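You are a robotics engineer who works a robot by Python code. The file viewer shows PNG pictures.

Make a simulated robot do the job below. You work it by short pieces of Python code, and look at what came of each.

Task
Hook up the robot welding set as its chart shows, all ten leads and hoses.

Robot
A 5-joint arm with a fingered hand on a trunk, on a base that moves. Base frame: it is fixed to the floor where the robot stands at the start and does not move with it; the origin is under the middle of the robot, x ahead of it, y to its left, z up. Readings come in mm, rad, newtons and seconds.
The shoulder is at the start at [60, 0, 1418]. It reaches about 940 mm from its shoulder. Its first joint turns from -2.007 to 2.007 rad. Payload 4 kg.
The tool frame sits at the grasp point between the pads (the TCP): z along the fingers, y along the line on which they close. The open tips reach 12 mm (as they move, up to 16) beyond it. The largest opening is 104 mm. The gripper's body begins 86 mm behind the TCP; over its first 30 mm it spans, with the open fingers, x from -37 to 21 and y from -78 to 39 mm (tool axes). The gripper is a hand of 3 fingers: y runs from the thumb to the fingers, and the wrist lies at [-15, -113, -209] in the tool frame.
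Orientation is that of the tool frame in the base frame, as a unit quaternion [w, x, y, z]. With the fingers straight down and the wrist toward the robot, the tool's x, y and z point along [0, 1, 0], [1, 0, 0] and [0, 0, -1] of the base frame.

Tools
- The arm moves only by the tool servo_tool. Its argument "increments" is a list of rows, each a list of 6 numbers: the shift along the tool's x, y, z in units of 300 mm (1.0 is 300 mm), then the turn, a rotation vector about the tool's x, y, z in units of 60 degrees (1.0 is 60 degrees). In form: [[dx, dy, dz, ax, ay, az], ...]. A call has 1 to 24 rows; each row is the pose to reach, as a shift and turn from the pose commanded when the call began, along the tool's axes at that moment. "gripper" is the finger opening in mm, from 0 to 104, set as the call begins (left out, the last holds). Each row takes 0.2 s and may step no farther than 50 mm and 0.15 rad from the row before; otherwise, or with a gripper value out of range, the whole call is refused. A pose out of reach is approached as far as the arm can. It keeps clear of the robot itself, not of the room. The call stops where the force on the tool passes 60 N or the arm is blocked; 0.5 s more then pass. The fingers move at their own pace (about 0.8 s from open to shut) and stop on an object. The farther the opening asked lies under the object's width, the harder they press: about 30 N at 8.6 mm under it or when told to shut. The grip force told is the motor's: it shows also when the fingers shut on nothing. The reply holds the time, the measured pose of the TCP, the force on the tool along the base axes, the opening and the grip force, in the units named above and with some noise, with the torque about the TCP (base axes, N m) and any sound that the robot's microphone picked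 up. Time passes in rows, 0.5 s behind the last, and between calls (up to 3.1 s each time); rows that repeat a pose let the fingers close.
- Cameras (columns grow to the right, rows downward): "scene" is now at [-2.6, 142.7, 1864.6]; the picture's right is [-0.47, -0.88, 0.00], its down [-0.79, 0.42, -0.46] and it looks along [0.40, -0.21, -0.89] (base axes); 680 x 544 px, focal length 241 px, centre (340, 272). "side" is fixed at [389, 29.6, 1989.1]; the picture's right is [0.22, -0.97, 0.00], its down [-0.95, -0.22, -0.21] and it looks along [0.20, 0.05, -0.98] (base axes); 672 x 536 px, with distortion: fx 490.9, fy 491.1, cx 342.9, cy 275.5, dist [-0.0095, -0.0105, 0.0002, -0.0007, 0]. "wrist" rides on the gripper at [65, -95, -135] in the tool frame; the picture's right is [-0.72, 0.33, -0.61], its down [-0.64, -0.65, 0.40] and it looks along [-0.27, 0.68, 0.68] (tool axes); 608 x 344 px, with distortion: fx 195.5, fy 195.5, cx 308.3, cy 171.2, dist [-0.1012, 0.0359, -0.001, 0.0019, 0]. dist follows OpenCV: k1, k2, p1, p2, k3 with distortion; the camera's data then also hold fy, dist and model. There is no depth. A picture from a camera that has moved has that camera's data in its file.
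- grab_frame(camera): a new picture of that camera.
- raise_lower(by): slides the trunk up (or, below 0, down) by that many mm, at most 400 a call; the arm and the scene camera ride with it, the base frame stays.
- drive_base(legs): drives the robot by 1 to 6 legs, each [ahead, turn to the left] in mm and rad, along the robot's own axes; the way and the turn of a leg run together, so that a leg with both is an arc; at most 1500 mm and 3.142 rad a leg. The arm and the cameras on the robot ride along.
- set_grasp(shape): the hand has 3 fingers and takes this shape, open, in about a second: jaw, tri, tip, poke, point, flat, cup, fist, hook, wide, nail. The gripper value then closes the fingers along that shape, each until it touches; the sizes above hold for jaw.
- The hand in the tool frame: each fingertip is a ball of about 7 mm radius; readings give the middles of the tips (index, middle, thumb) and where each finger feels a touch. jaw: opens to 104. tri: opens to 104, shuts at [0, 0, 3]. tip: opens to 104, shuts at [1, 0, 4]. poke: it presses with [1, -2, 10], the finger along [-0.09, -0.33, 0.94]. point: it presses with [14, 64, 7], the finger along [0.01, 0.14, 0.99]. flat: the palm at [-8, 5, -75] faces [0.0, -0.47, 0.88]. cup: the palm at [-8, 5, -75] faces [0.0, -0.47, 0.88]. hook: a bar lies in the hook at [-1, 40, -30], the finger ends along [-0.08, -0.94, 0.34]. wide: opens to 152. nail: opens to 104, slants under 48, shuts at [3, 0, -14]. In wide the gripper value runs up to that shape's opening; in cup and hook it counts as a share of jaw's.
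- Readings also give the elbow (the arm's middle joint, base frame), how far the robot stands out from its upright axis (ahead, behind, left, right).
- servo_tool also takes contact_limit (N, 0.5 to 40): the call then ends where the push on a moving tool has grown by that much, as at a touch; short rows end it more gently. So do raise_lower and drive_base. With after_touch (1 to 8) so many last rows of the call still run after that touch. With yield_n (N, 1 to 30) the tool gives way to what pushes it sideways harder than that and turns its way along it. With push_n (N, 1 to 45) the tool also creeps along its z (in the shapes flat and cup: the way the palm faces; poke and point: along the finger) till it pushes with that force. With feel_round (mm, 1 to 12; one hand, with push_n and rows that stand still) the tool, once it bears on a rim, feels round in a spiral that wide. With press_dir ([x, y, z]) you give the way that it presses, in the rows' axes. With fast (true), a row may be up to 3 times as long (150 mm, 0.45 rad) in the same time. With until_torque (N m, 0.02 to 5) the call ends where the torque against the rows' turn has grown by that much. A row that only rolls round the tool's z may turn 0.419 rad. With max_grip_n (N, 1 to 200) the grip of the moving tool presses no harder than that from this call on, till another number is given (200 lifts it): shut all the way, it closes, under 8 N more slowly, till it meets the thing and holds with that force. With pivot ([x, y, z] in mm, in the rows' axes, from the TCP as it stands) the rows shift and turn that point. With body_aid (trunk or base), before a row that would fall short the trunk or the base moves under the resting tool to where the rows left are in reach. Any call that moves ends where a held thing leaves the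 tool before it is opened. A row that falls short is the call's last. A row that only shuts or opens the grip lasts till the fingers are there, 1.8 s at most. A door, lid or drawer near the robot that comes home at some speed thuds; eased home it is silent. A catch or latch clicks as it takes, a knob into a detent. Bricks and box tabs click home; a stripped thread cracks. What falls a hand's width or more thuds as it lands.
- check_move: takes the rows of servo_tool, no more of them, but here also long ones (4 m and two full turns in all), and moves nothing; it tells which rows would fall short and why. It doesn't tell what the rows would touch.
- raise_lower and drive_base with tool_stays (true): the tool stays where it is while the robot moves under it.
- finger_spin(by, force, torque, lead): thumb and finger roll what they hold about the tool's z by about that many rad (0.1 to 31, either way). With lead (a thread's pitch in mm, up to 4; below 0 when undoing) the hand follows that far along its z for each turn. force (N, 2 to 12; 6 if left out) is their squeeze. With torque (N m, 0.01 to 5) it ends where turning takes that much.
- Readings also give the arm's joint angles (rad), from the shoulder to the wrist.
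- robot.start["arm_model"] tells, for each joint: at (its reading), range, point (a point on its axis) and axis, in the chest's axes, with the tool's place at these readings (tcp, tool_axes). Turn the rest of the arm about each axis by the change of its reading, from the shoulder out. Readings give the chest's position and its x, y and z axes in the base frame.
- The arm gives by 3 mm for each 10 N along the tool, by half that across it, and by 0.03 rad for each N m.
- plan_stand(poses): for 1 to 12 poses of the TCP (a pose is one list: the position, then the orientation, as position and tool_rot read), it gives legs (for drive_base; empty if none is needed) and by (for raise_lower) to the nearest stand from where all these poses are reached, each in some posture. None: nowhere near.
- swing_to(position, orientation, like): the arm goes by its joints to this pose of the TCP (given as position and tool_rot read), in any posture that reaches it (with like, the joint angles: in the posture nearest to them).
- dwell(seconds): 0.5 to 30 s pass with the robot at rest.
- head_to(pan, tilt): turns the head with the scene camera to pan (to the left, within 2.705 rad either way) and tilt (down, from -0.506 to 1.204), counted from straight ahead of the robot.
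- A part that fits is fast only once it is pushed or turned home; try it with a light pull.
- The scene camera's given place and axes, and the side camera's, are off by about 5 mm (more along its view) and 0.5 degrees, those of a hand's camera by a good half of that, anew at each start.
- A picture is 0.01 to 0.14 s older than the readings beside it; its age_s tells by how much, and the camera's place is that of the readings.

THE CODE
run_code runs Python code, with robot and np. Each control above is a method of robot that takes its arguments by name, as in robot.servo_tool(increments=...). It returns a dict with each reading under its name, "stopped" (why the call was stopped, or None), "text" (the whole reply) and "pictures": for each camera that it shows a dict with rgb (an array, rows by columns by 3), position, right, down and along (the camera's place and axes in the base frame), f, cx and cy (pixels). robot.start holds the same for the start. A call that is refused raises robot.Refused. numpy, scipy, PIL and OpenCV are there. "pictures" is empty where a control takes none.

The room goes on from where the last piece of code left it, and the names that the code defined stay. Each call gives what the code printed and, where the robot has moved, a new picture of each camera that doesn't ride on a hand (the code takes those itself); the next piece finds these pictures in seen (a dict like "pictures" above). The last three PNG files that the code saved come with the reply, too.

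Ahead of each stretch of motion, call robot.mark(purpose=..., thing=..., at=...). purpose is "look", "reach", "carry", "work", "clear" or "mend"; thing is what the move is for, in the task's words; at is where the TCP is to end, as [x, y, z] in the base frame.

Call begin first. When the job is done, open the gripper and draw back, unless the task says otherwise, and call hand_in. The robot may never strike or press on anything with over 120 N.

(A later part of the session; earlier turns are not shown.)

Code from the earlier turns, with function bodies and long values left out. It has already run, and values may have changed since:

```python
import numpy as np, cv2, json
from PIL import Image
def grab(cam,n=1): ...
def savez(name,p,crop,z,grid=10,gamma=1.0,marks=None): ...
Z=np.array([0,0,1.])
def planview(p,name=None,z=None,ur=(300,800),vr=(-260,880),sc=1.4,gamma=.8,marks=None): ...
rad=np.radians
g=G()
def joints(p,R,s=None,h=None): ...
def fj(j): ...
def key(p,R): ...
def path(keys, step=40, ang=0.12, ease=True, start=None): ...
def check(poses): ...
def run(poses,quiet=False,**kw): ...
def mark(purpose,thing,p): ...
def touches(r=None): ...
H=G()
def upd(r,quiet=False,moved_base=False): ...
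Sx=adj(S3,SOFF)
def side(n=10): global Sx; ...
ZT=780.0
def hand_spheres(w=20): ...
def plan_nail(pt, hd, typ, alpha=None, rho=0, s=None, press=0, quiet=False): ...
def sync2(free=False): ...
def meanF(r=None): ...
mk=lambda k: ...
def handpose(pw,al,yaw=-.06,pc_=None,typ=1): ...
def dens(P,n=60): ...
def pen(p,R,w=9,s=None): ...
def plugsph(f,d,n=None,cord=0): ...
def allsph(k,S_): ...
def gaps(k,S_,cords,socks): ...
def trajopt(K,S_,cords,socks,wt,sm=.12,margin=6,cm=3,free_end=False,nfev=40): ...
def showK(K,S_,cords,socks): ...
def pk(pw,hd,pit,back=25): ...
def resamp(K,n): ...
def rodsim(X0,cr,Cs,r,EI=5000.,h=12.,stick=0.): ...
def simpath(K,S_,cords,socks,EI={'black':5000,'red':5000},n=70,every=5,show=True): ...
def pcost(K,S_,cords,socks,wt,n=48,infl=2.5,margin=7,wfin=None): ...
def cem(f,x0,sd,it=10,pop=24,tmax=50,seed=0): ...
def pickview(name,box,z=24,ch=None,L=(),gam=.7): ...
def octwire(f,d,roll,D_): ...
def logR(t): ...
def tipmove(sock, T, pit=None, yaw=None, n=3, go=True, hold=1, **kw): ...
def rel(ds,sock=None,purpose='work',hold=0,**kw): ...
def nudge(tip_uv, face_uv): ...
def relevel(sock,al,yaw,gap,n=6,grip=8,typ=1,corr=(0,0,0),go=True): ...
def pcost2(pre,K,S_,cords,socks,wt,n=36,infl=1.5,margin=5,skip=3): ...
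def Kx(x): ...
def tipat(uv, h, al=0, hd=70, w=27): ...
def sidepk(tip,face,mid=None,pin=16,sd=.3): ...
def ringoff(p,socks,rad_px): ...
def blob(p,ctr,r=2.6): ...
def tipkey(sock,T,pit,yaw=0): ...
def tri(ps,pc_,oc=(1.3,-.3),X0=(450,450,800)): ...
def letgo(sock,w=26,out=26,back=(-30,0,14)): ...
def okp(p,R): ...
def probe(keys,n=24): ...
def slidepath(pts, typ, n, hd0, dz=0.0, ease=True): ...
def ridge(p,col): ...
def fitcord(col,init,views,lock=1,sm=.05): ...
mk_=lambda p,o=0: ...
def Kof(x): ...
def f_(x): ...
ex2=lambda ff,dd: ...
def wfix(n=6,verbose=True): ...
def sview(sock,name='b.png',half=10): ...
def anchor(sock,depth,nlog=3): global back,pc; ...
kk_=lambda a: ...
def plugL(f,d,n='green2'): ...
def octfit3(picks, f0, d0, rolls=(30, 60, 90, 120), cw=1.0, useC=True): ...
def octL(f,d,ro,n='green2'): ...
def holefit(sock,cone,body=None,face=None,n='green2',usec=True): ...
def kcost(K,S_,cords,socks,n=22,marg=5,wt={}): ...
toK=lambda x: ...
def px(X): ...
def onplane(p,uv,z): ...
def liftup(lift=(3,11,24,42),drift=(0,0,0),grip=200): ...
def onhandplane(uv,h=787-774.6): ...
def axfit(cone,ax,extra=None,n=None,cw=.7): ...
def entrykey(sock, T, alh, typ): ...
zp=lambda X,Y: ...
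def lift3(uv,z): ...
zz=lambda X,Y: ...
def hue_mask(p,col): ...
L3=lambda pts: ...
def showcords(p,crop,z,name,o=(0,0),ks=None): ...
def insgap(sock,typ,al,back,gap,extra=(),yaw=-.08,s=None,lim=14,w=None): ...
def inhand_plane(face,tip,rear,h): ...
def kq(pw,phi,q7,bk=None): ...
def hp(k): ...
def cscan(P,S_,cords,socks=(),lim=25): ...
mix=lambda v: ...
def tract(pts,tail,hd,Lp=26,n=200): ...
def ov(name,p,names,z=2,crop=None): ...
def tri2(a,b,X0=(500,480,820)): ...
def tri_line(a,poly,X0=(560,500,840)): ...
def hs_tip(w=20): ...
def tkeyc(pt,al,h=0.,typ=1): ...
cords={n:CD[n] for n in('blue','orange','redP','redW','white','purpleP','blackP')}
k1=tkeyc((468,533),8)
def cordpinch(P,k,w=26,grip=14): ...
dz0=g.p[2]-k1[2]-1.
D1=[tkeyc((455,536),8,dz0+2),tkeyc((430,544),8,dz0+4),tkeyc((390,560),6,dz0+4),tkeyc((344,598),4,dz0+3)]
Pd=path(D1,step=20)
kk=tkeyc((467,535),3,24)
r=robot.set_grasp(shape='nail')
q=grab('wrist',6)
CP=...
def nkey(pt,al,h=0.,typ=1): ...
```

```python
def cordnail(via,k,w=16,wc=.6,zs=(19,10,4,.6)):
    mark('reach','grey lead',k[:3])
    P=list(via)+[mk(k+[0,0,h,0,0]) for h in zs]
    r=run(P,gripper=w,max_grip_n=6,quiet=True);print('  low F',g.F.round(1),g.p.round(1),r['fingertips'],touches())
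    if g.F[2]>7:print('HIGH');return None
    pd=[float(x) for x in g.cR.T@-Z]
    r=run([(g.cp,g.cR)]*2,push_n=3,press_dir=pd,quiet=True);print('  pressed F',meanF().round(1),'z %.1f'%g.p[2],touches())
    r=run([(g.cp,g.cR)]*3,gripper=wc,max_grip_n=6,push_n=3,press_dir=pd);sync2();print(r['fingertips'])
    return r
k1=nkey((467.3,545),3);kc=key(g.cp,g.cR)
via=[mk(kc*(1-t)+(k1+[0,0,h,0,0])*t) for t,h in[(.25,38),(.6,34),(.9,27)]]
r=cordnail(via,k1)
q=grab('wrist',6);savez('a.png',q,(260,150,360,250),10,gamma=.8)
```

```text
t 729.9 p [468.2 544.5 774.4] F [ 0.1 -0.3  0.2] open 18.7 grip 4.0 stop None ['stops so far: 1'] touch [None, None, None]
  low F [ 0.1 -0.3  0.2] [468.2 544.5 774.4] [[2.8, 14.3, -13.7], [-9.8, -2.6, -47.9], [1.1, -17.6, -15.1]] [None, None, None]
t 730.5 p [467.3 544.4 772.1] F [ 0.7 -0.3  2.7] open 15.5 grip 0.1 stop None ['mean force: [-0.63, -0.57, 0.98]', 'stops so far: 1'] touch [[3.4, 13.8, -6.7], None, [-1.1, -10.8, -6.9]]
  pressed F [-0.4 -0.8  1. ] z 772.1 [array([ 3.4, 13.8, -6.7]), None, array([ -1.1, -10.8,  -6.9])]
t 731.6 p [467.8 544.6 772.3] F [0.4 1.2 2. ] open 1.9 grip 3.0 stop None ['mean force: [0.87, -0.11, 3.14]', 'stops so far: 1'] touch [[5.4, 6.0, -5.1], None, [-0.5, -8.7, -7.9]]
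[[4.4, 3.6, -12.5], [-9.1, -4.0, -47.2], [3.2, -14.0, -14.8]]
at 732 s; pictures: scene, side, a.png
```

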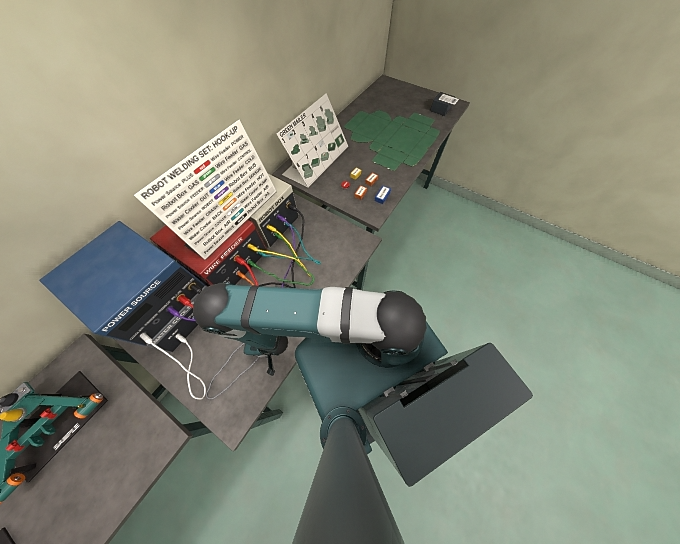

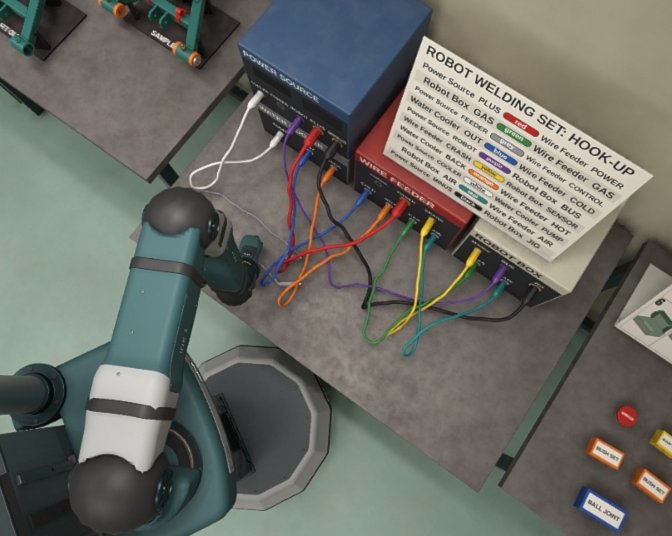

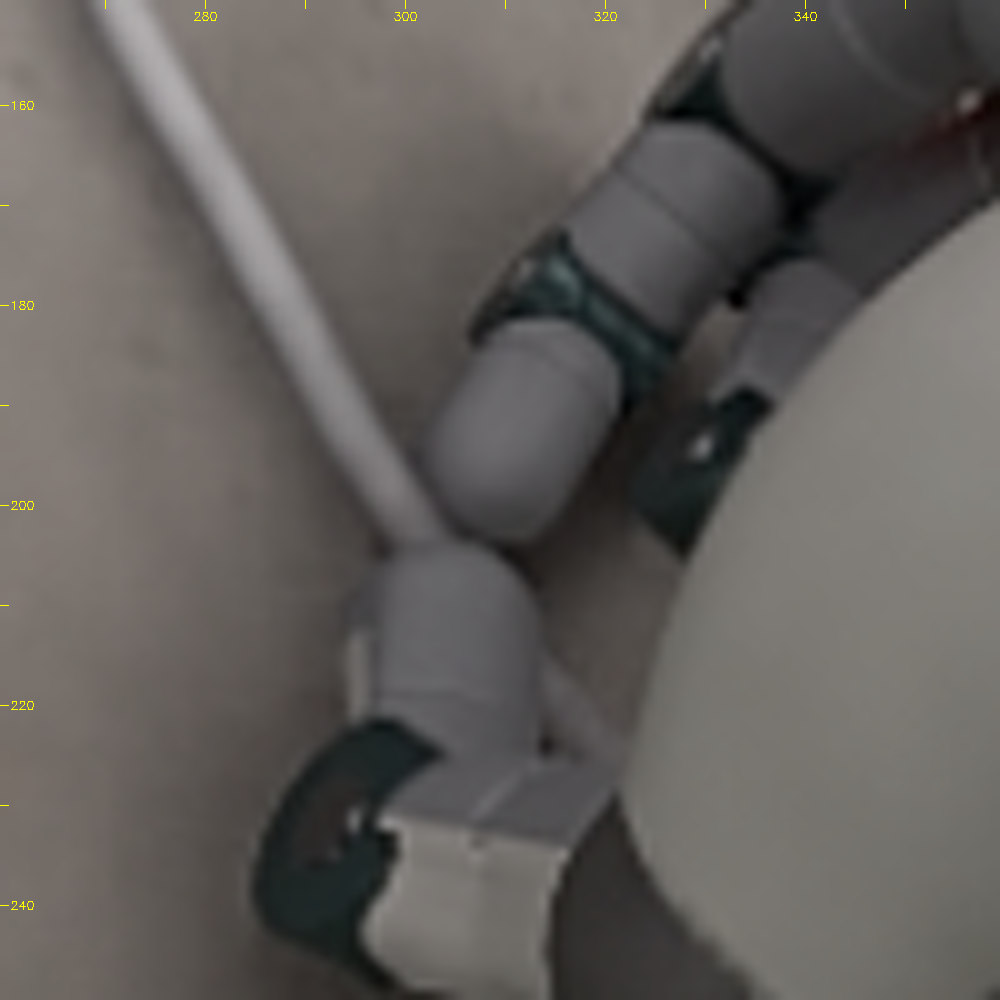

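```python
D1=[nkey((455,549),3,.5),nkey((430,557),4,2),nkey((390,572),4,2),nkey((344,606),3,1)]
mark('carry','grey lead',D1[-1][:3])
Pd=path(D1,step=20);print(len(Pd))
r=run([(g.cp,g.cR)]*2+Pd[:2],gripper=0,max_grip_n=8);print(r['fingertips'],touches())
q=grab('wrist',6);savez('a.png',q,(230,120,400,290),6,gamma=.8)
```

```text
9
t 733.0 p [441.3 552.8 774.4] F [ 0.2 -0.3  0.9] open 0.0 grip 7.9 stop None ['stops so far: 1'] touch [None, None, None]
   off [ 0.   0.4 -1.1] [ 0.01 -0.12 -0.05]
[[4.4, 3.2, -12.2], [-7.7, -2.7, -58.2], [2.0, -11.7, -15.1]] [None, None, None]
at 733 s; pictures: scene, side, a.png
```

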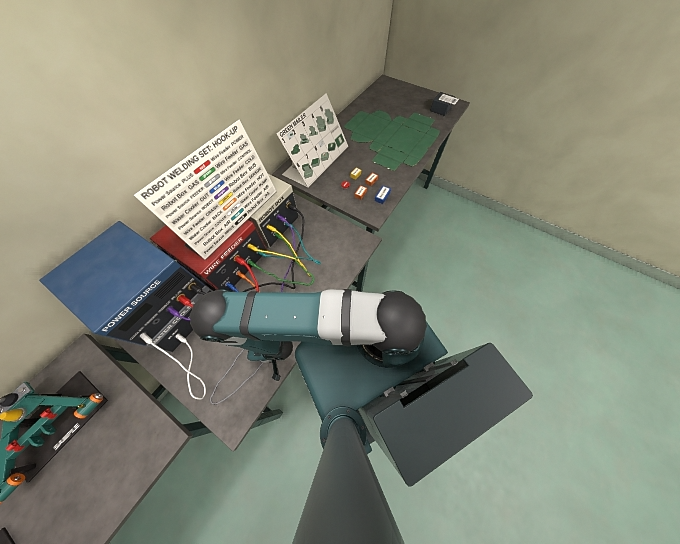

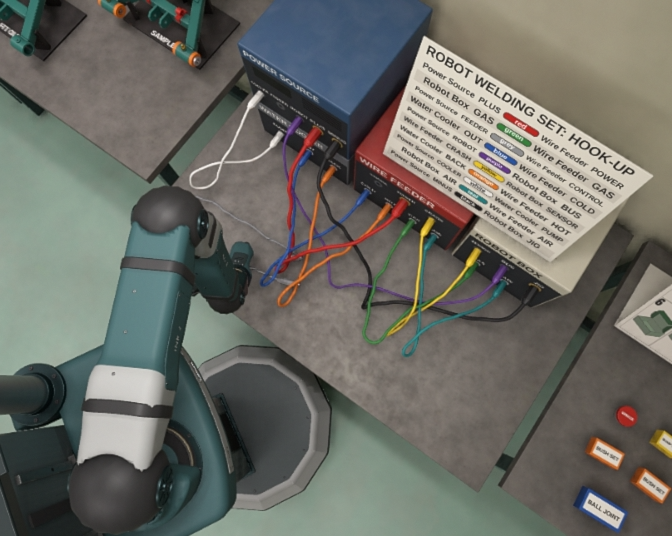

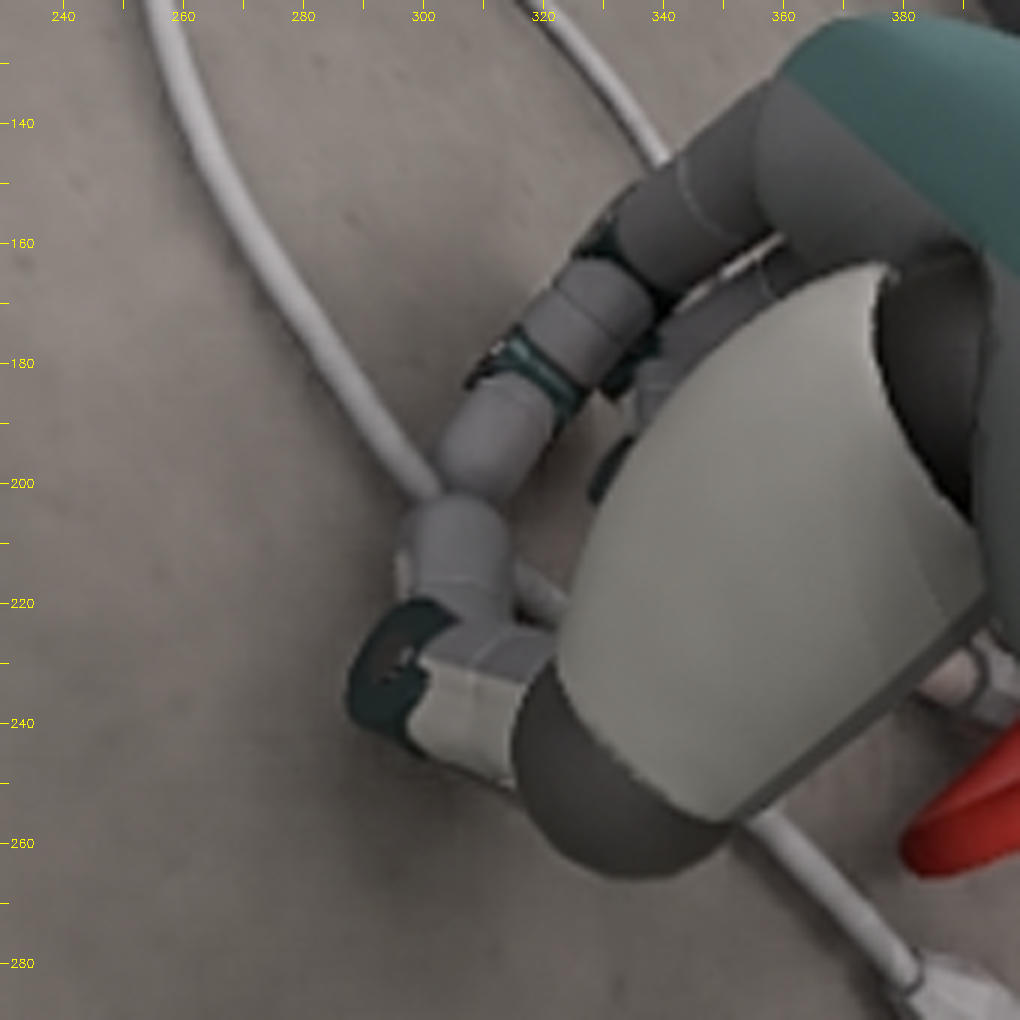

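```python
side(8);planview(Sx,'a.png',ur=(320,700),vr=(380,860),sc=2.2,gamma=.7)
Image.fromarray(cv2.resize(q['rgb'],None,fx=2,fy=2,interpolation=cv2.INTER_CUBIC)).save('b.png')
planview(q,'c.png',z=ZT+3,ur=(320,700),vr=(380,860),sc=2.2,gamma=.7)
```

```text
at 733 s; pictures: a.png, b.png, c.png
```

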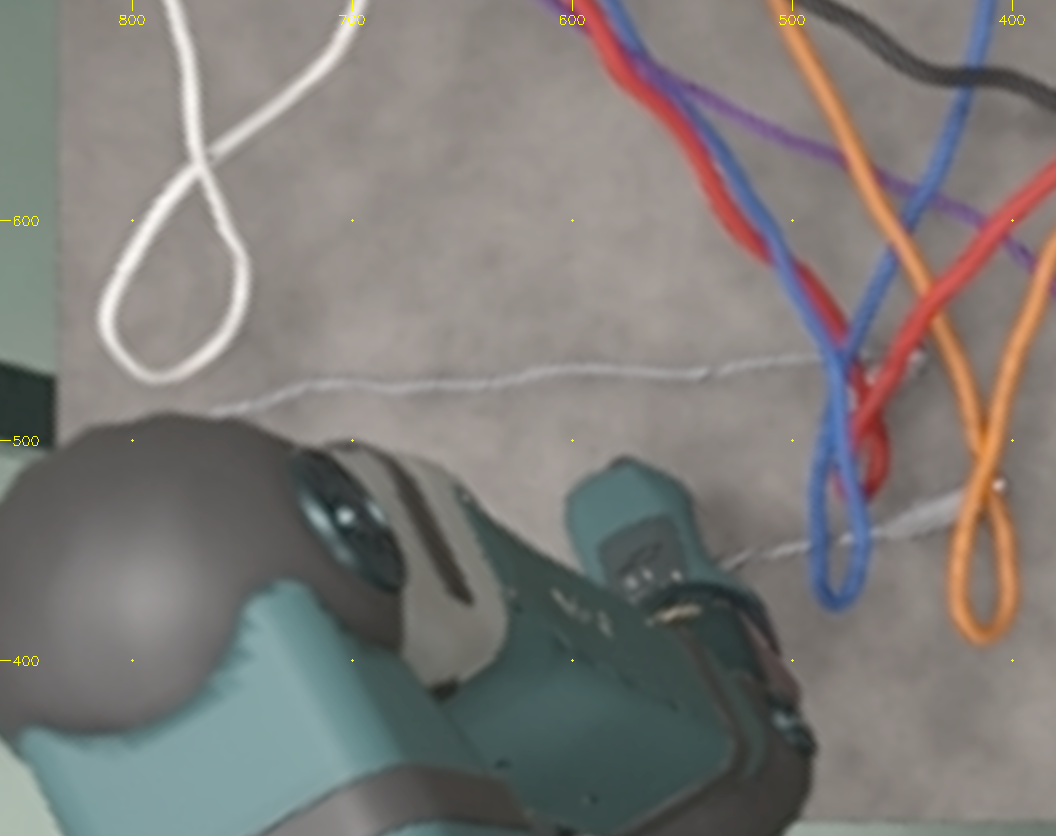

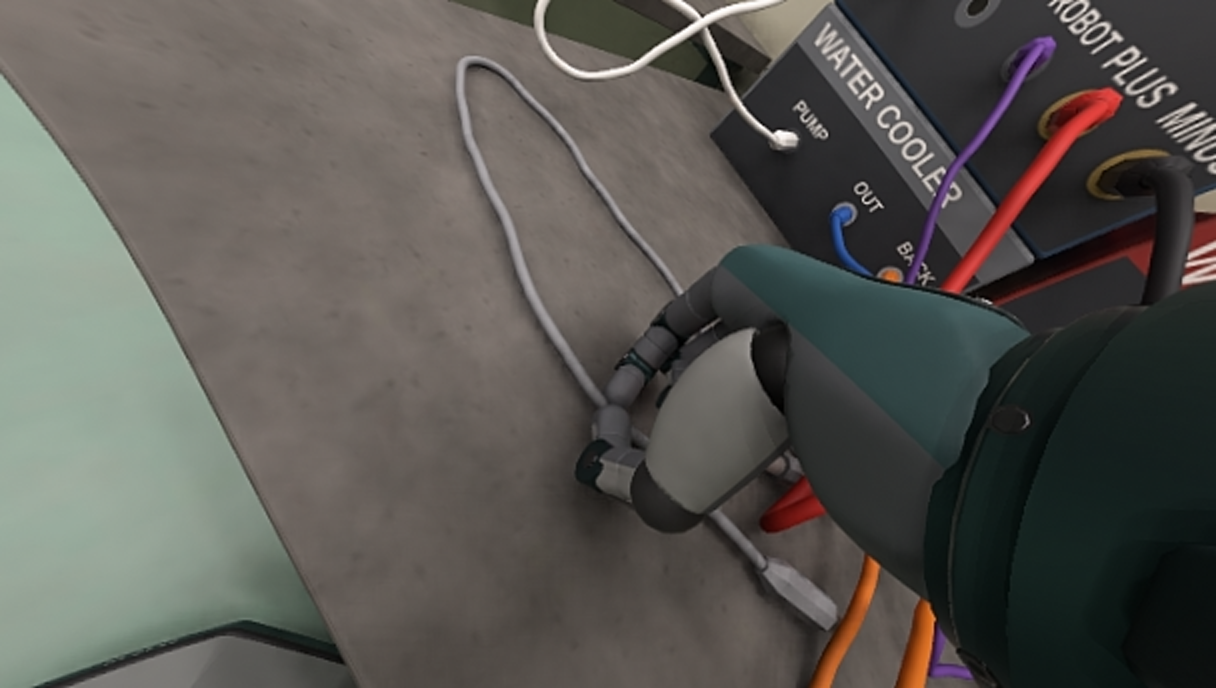

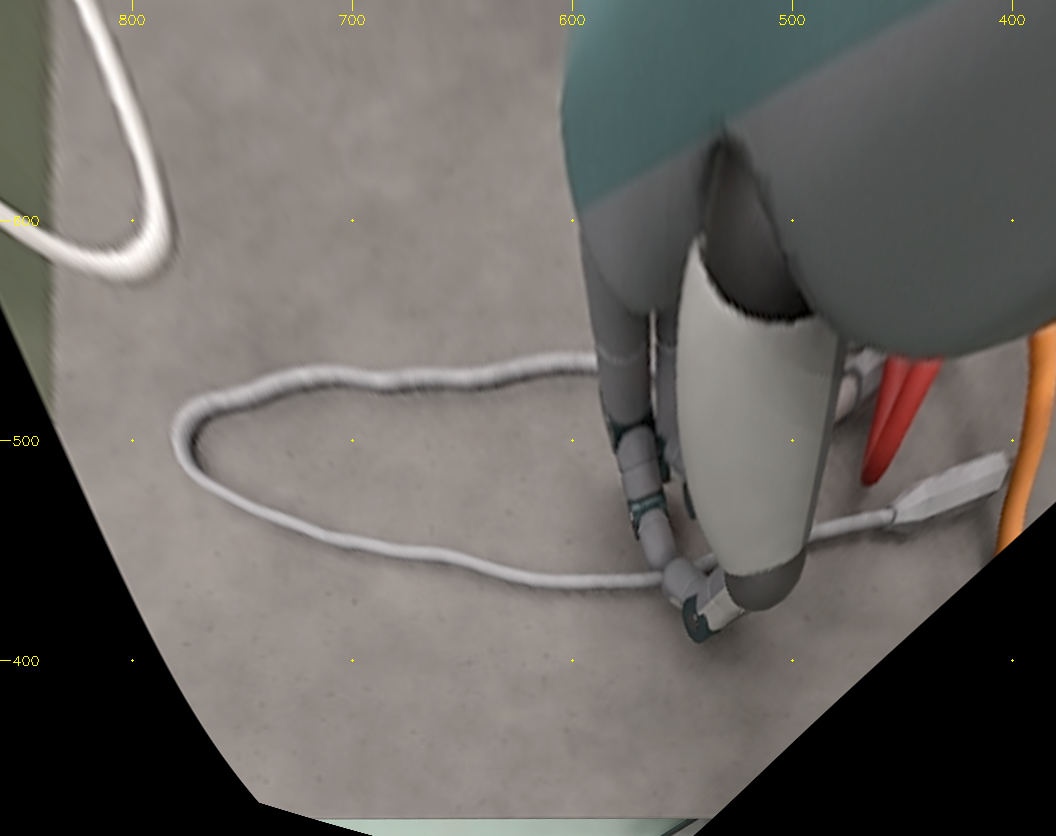

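```python
D1=[nkey((415,565),3,2),nkey((375,592),3,1.5)]
mark('carry','grey lead',D1[-1][:3])
Pd=path(D1,step=20);print(len(Pd),check(Pd).split('\n')[0])
r=run(Pd,gripper=0,max_grip_n=8);print(r['fingertips'],touches())
q=grab('wrist',6);side(8);planview(Sx,'a.png',ur=(300,700),vr=(380,860),sc=2.2,gamma=.7)
planview(q,'c.png',z=ZT+3,ur=(300,700),vr=(380,860),sc=2.2,gamma=.7)
```

```text
6 every row is in reach
t 734.6 p [376.5 589.7 775.2] F [ 0.1 -0.1  0.4] open 0.0 grip 7.6 stop None ['stops so far: 1'] touch [None, None, None]
   off [ 0.6 -1.1 -0.1] [ 0.04 -0.13 -0.1 ]
[[4.4, 3.2, -12.2], [-8.1, -1.9, -58.0], [2.0, -11.7, -15.1]] [None, None, None]
at 735 s; pictures: scene, side, a.png, c.png
```

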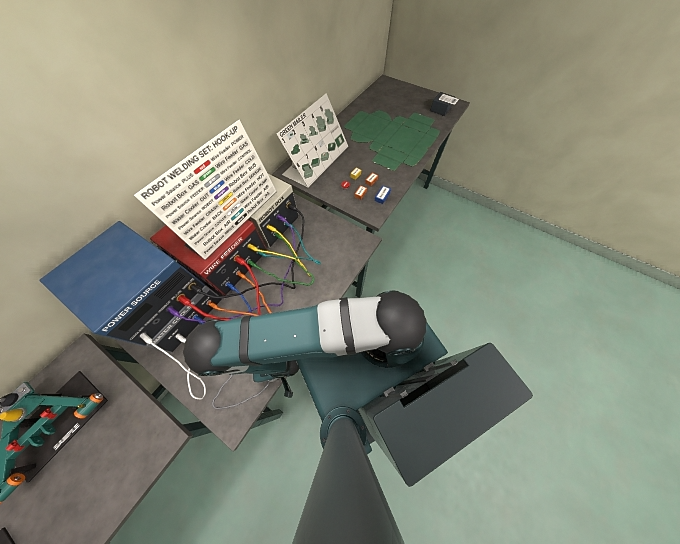

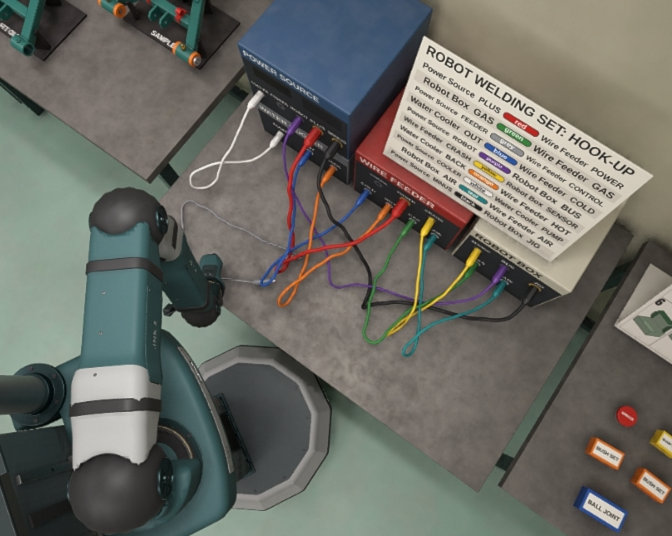

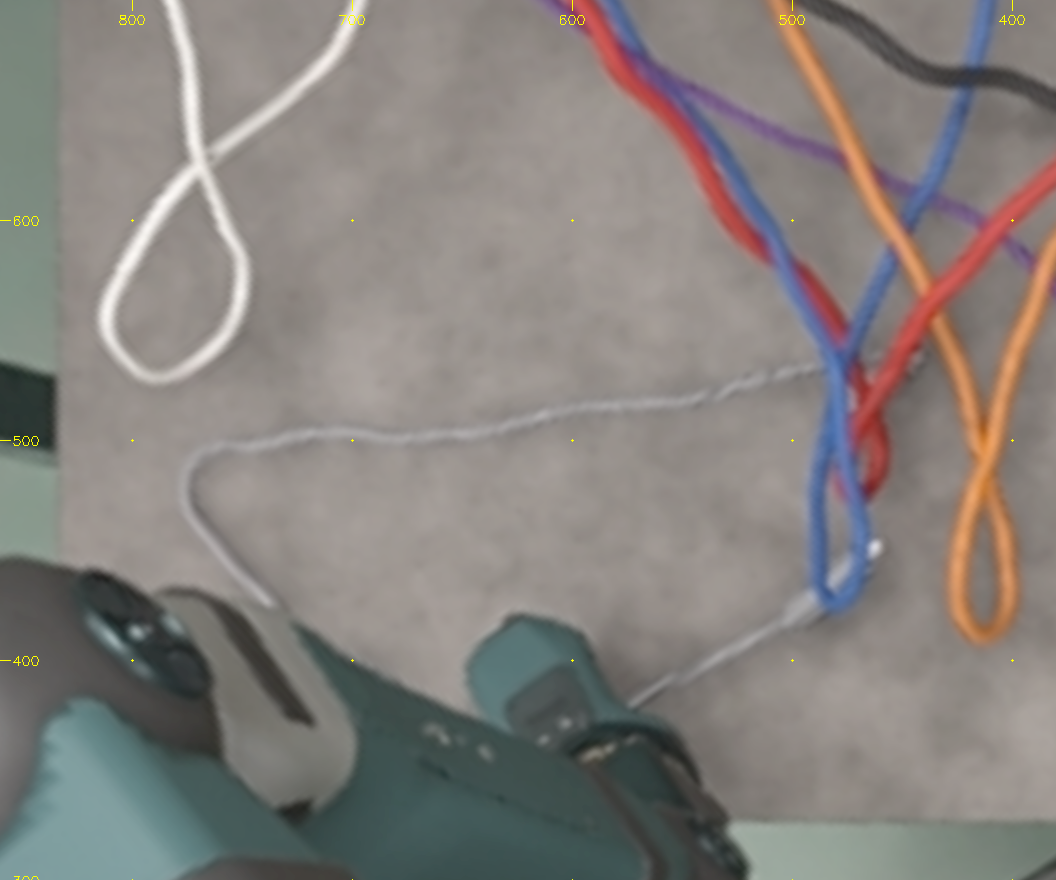

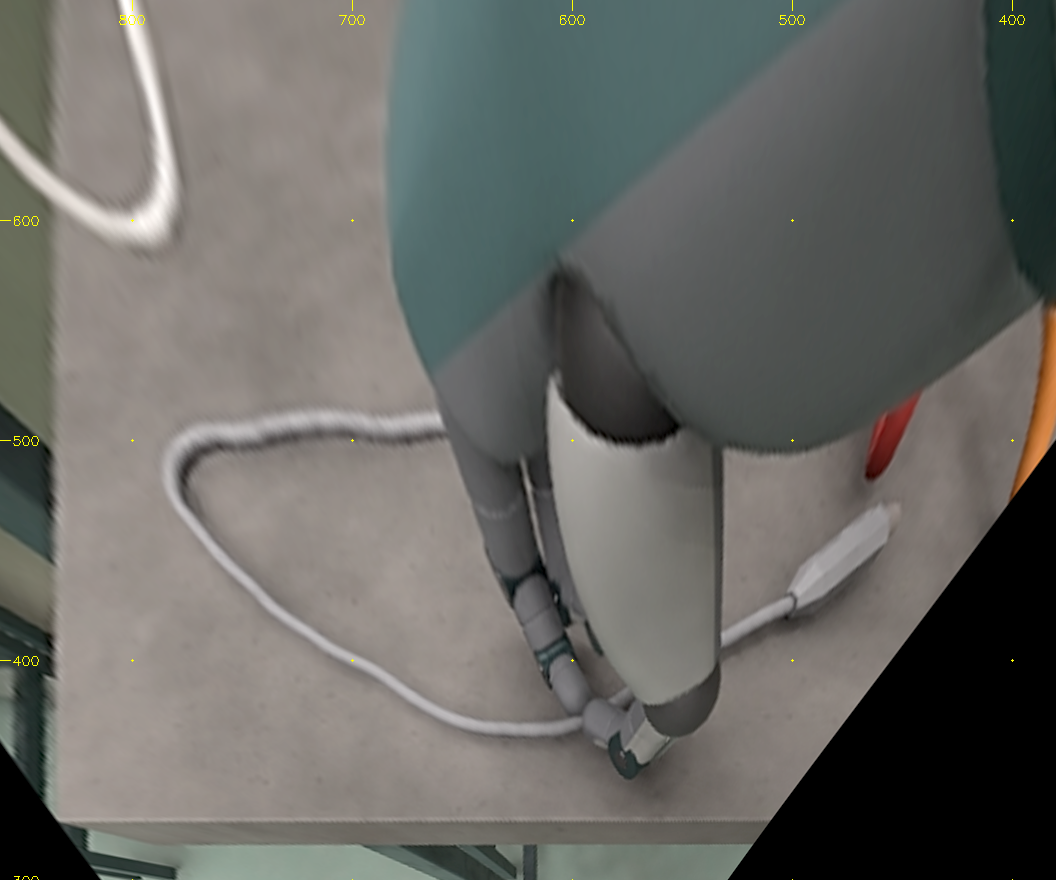

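```python
D1=[nkey((360,602),3,1.5),nkey((345,617),3,.5)]
mark('carry','grey lead',D1[-1][:3])
Pd=path(D1,step=18);print(len(Pd),check(Pd).split('\n')[0],fj(joints(*Pd[-1])))
r=run(Pd,gripper=0,max_grip_n=8);print(r['fingertips'],touches())
q=grab('wrist',6);side(8);planview(Sx,'a.png',ur=(300,700),vr=(380,860),sc=2.2,gamma=.7)
planview(q,'c.png',z=ZT+3,ur=(300,700),vr=(380,860),sc=2.2,gamma=.7)
```

```text
5 every row is in reach D454 r267 radial46 j1 75 j2 1.52 j4 1.94 j6 -0.96 roll5 pitch53
t 736.2 p [345.6 616.7 773.9] F [-0.2 -0.2  0.1] open 0.0 grip 7.5 stop None ['stops so far: 1'] touch [None, None, None]
   off [-0.4  0.8 -0.4] [ 0.03  0.03 -0.03]
[[4.4, 3.2, -12.2], [-8.1, -1.9, -58.0], [2.0, -11.7, -15.1]] [None, None, None]
at 736 s; pictures: scene, side, a.png, c.png
```

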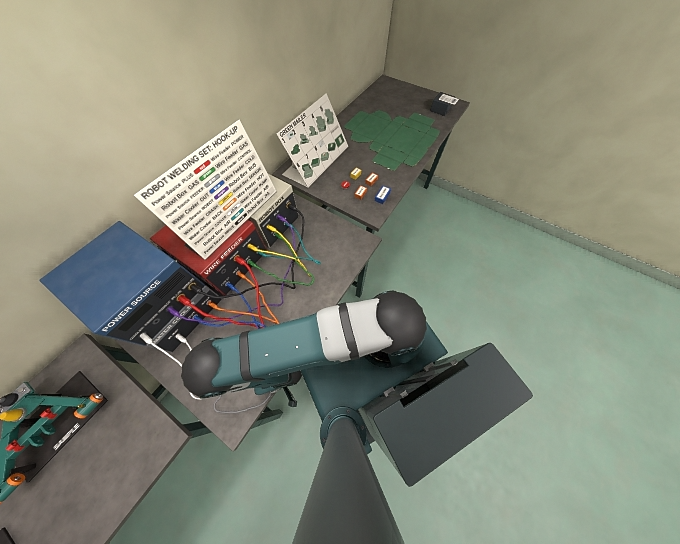

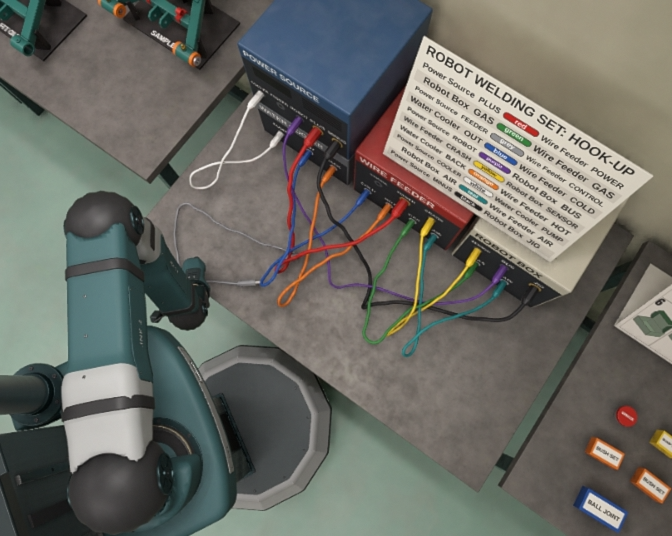

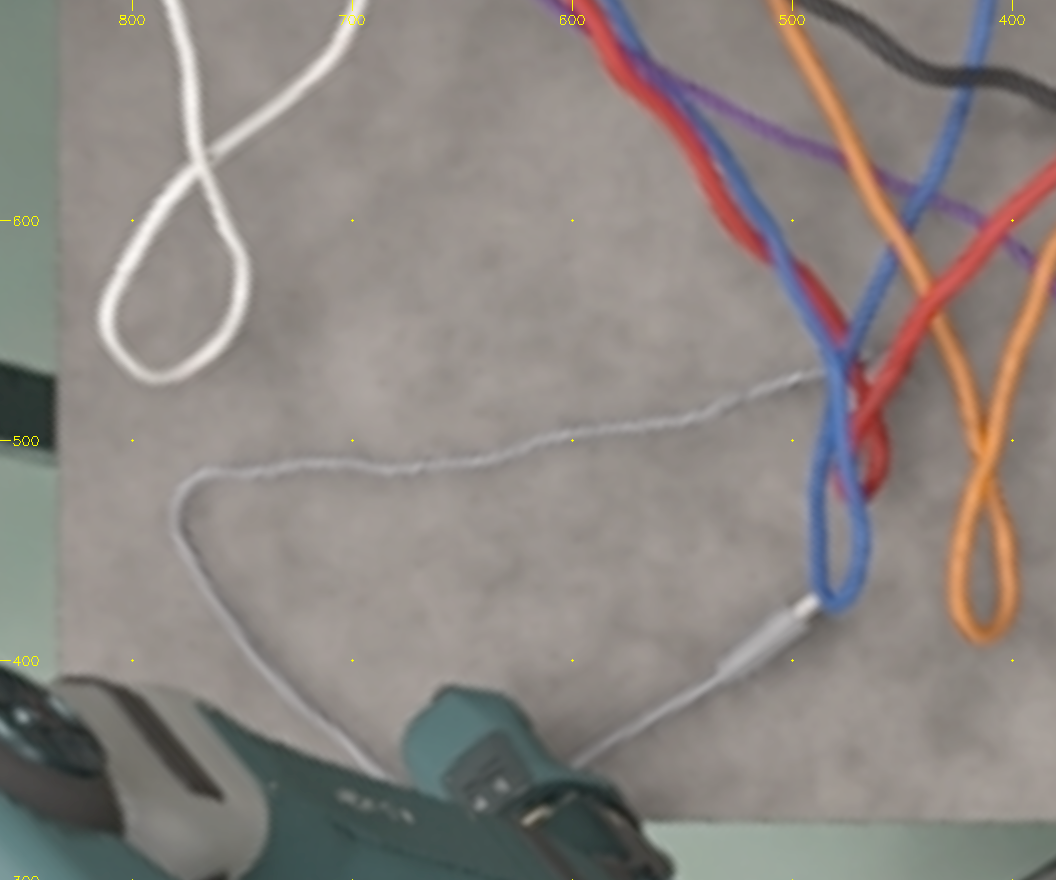

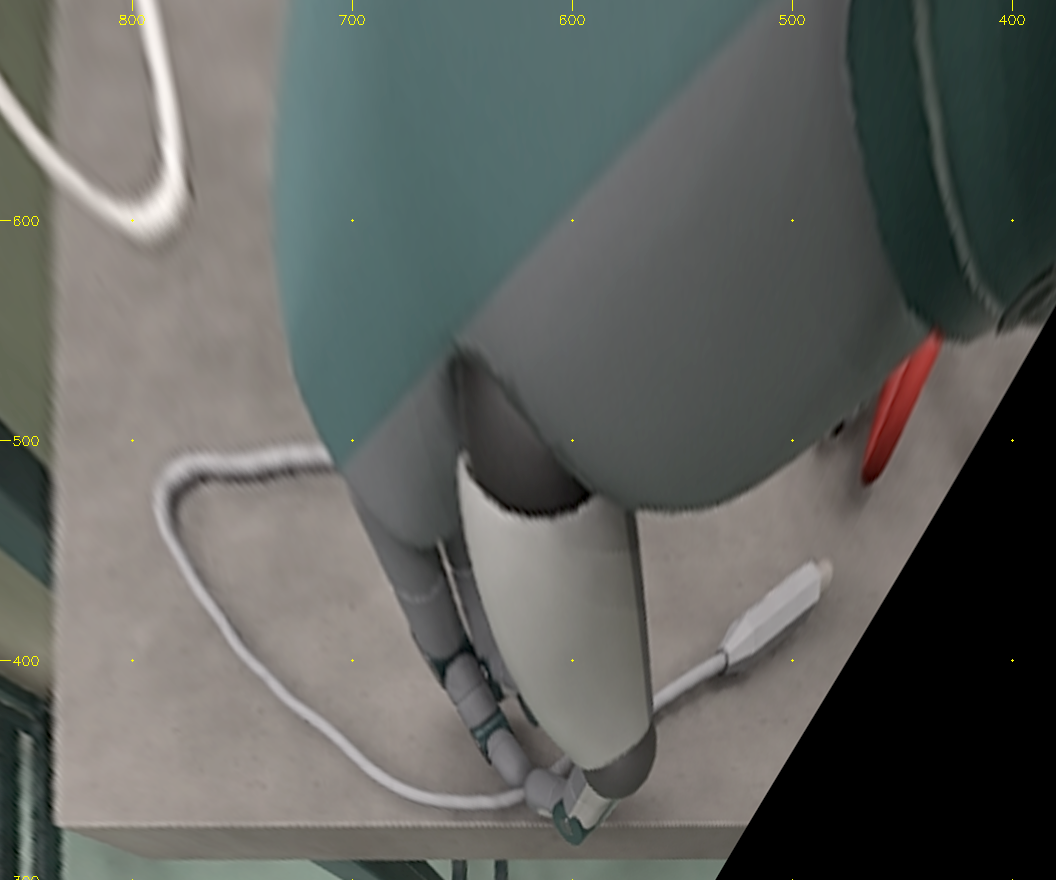

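```python
k2=nkey((506.5,578),8);kc=key(g.cp,g.cR)
Pa=path([kc+[0,0,3,0,0],kc+[6,0,14,0,0],nkey((400,610),5,34),nkey((470,590),7,38),k2+[0,0,22,0,0]],step=32)
print(len(Pa),check(Pa).split('\n')[0],cscan(Pa+[mk(k2)],hand_spheres(18),cords,lim=40))
D2=[nkey((500,610),7,1.5),nkey((482,655),5,2),nkey((445,690),3,2),nkey((400,702),2,1)]
print(cscan(path(D2,start=k2),hand_spheres(0),cords,lim=40),probe([k2]+D2),fj(joints(*mk(D2[-1]))))
tract([(506.5,578),(500,610),(482,655),(445,690),(400,702)],(535,465),160)
savez('a.png',Sx,(250,225,320,295),14,gamma=.7)
```

```text
8 every row is in reach {'table': (0, 8, 15), 'blue': (34, 8, 28)}
{'table': (1, 0, 15)} ok D520 r369 radial49 j1 77 j2 1.49 j4 1.68 j6 -0.68 roll3 pitch53
tail [[524.0, 509.0, -113.0], [513.0, 551.0, -82.0], [498.0, 588.0, -70.0], [478.0, 616.0, -58.0]] pinch [488. 600.] natural alpha -1
at 736 s; pictures: scene, side, a.png
```

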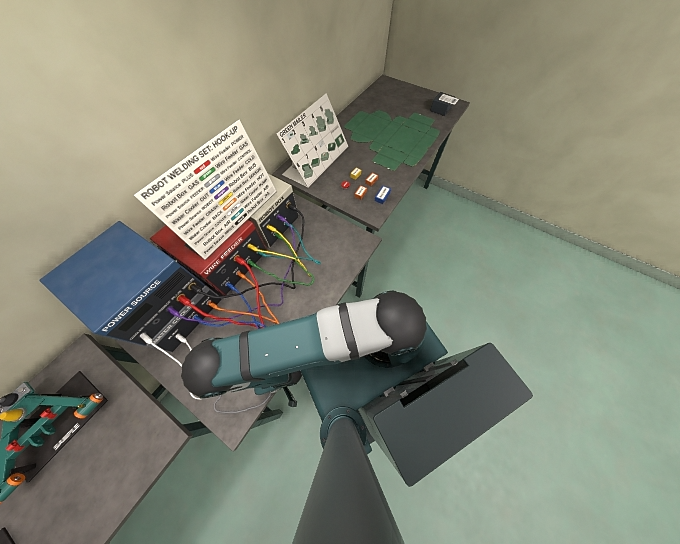

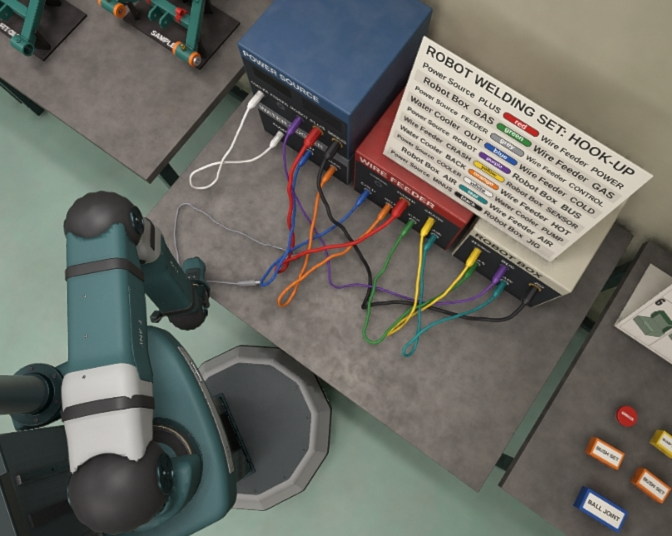

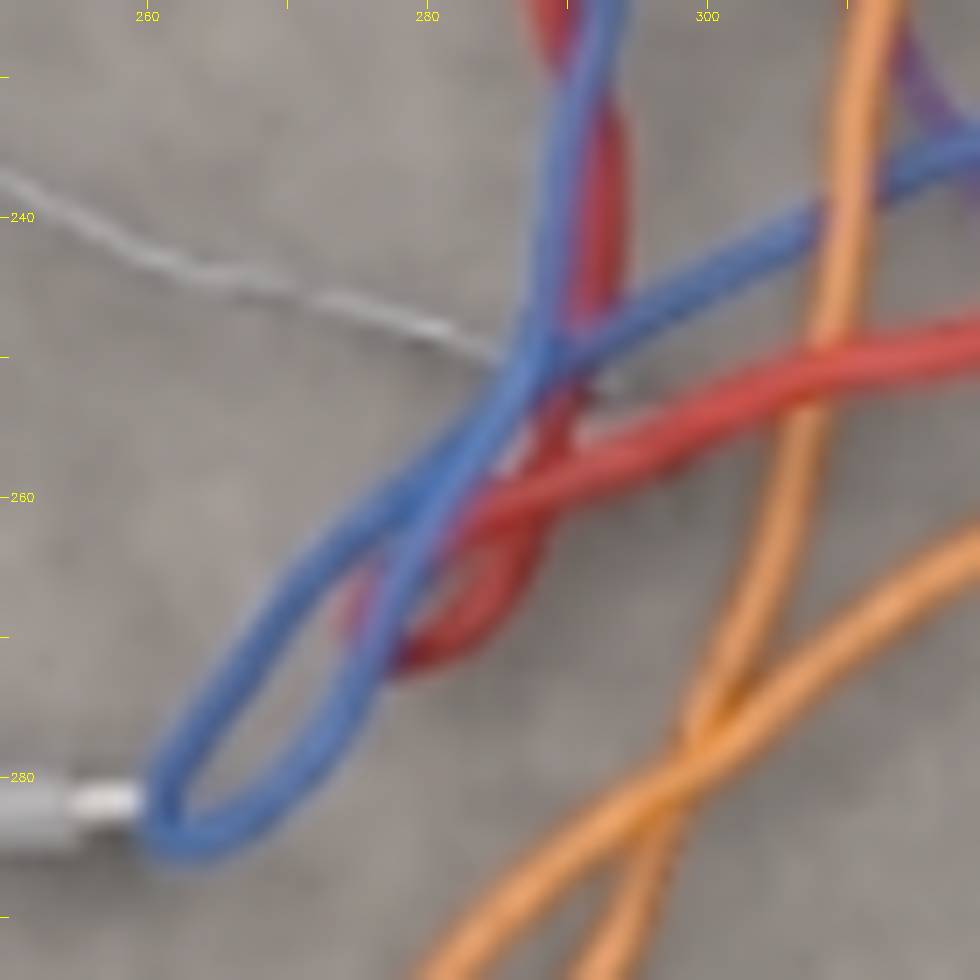

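```python
k2=nkey((507.5,566),8);kc=key(g.cp,g.cR)
Pa=[mk(kc)]+path([kc+[0,0,4,0,0],kc+[6,0,15,0,0],nkey((400,606),5,34),nkey((470,580),7,38),k2+[0,0,22,0,0]],step=32)
H.n='grey1';mark('reach','grey lead',k2[:3])
r=run(Pa,gripper=17,max_grip_n=8)
q=grab('wrist',6);side(8);planview(Sx,'a.png',ur=(300,700),vr=(380,860),sc=2.2,gamma=.7)
planview(q,'c.png',z=ZT+2.6,ur=(300,700),vr=(380,860),sc=2.2,gamma=.7,marks=[k2[:2]])
```

```text
t 739.2 p [508.3 566.  795.2] F [-0.4 -0.5 -0.2] open 17.9 grip 0.0 stop None ['stops so far: 1'] touch [None, None, None]
   off [ 0.8  0.1 -0.8] [-0.37  0.09 -0.04]
at 739 s; pictures: scene, side, a.png, c.png
```

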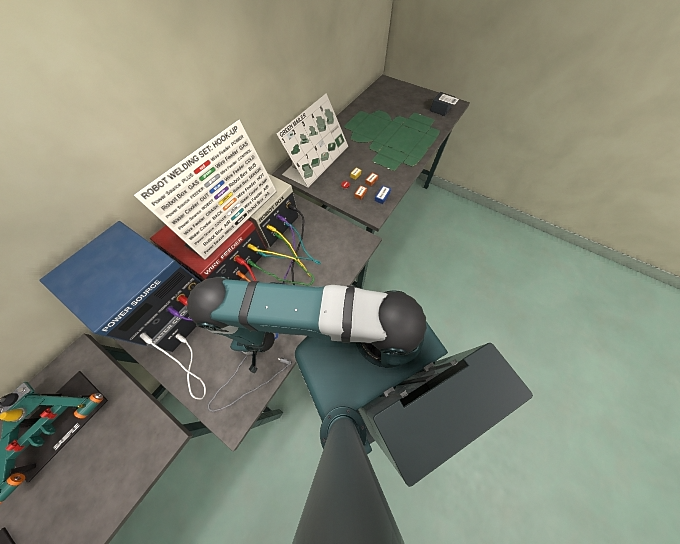

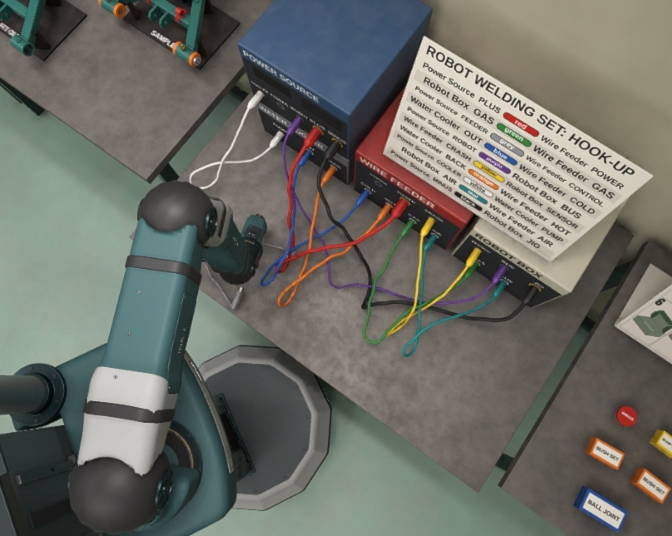

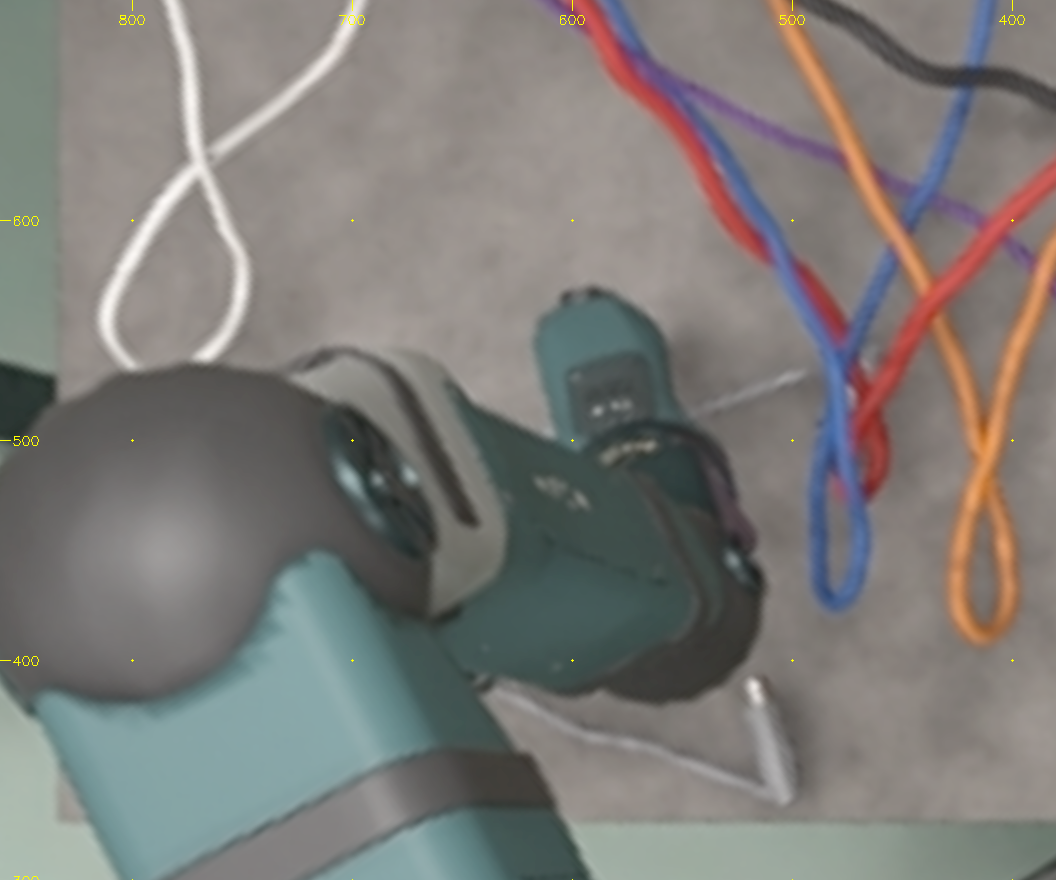

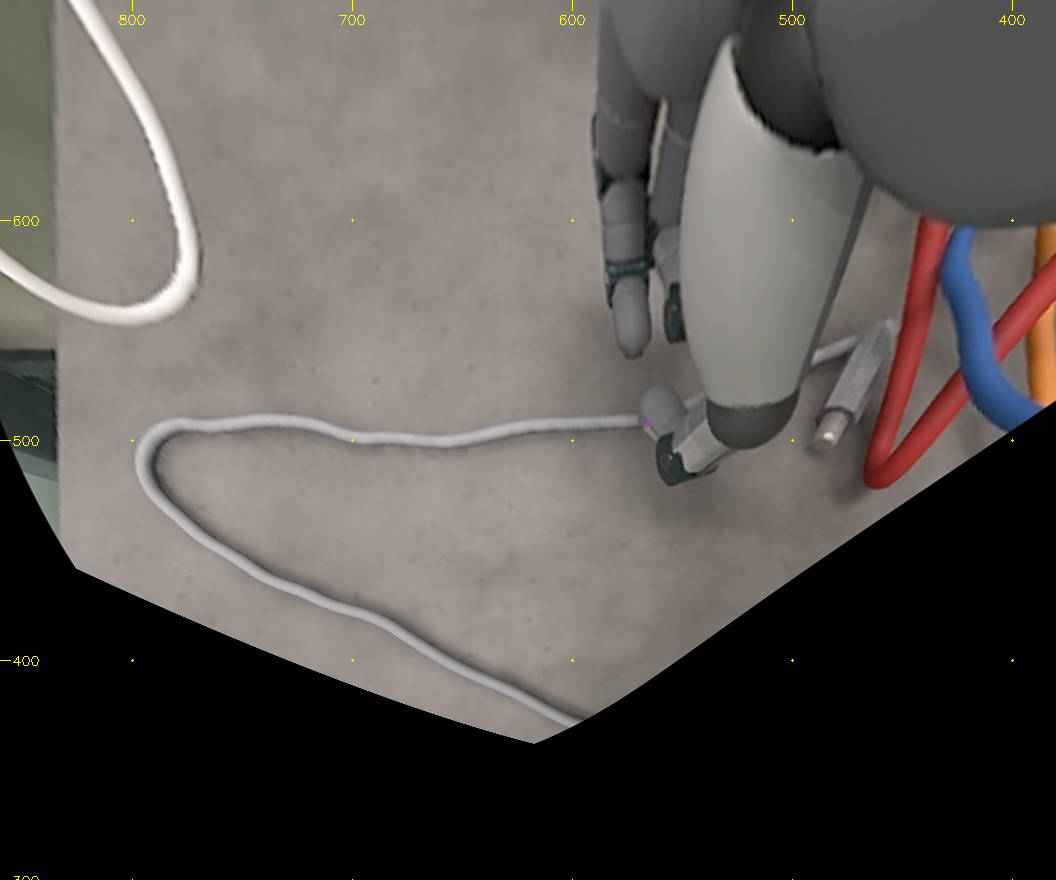

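```python
k2=nkey((508.5,566),8)
r=cordnail([],k2,w=17,wc=.6,zs=(13,5,-.5))
q=grab('wrist',6);savez('a.png',q,(260,150,360,250),8,gamma=.8)
```

```text
t 740.1 p [508.8 565.8 774.1] F [ 0.9  0.2 -0.2] open 17.9 grip 0.0 stop None ['stops so far: 1'] touch [None, None, [-1.1, -12.7, -6.9]]
  low F [ 0.9  0.2 -0.2] [508.8 565.8 774.1] [[2.6, 15.8, -14.0], [-9.0, -3.7, -46.7], [2.2, -15.7, -15.5]] [None, None, array([ -1.1, -12.7,  -6.9])]
t 740.8 p [508.2 565.7 772.4] F [-0.7  1.1  3.8] open 18.1 grip 0.0 stop None ['mean force: [-0.46, -0.04, 1.81]', 'stops so far: 1'] touch [[1.8, 15.2, -7.6], None, [-1.6, -15.9, -7.6]]
  pressed F [-0.4 -0.2  1.8] z 772.4 [array([ 1.8, 15.2, -7.6]), None, array([ -1.6, -15.9,  -7.6])]
t 741.9 p [509.7 566.3 773. ] F [0.4 0.6 3.1] open 5.8 grip 6.0 stop None ['mean force: [0.48, -0.01, 2.57]', 'stops so far: 1'] touch [[3.7, 5.9, -6.7], None, [-1.4, -9.2, -8.2]]
[[4.4, 5.5, -14.0], [-9.0, -3.7, -46.7], [3.1, -14.1, -14.7]]
at 742 s; pictures: scene, side, a.png
```

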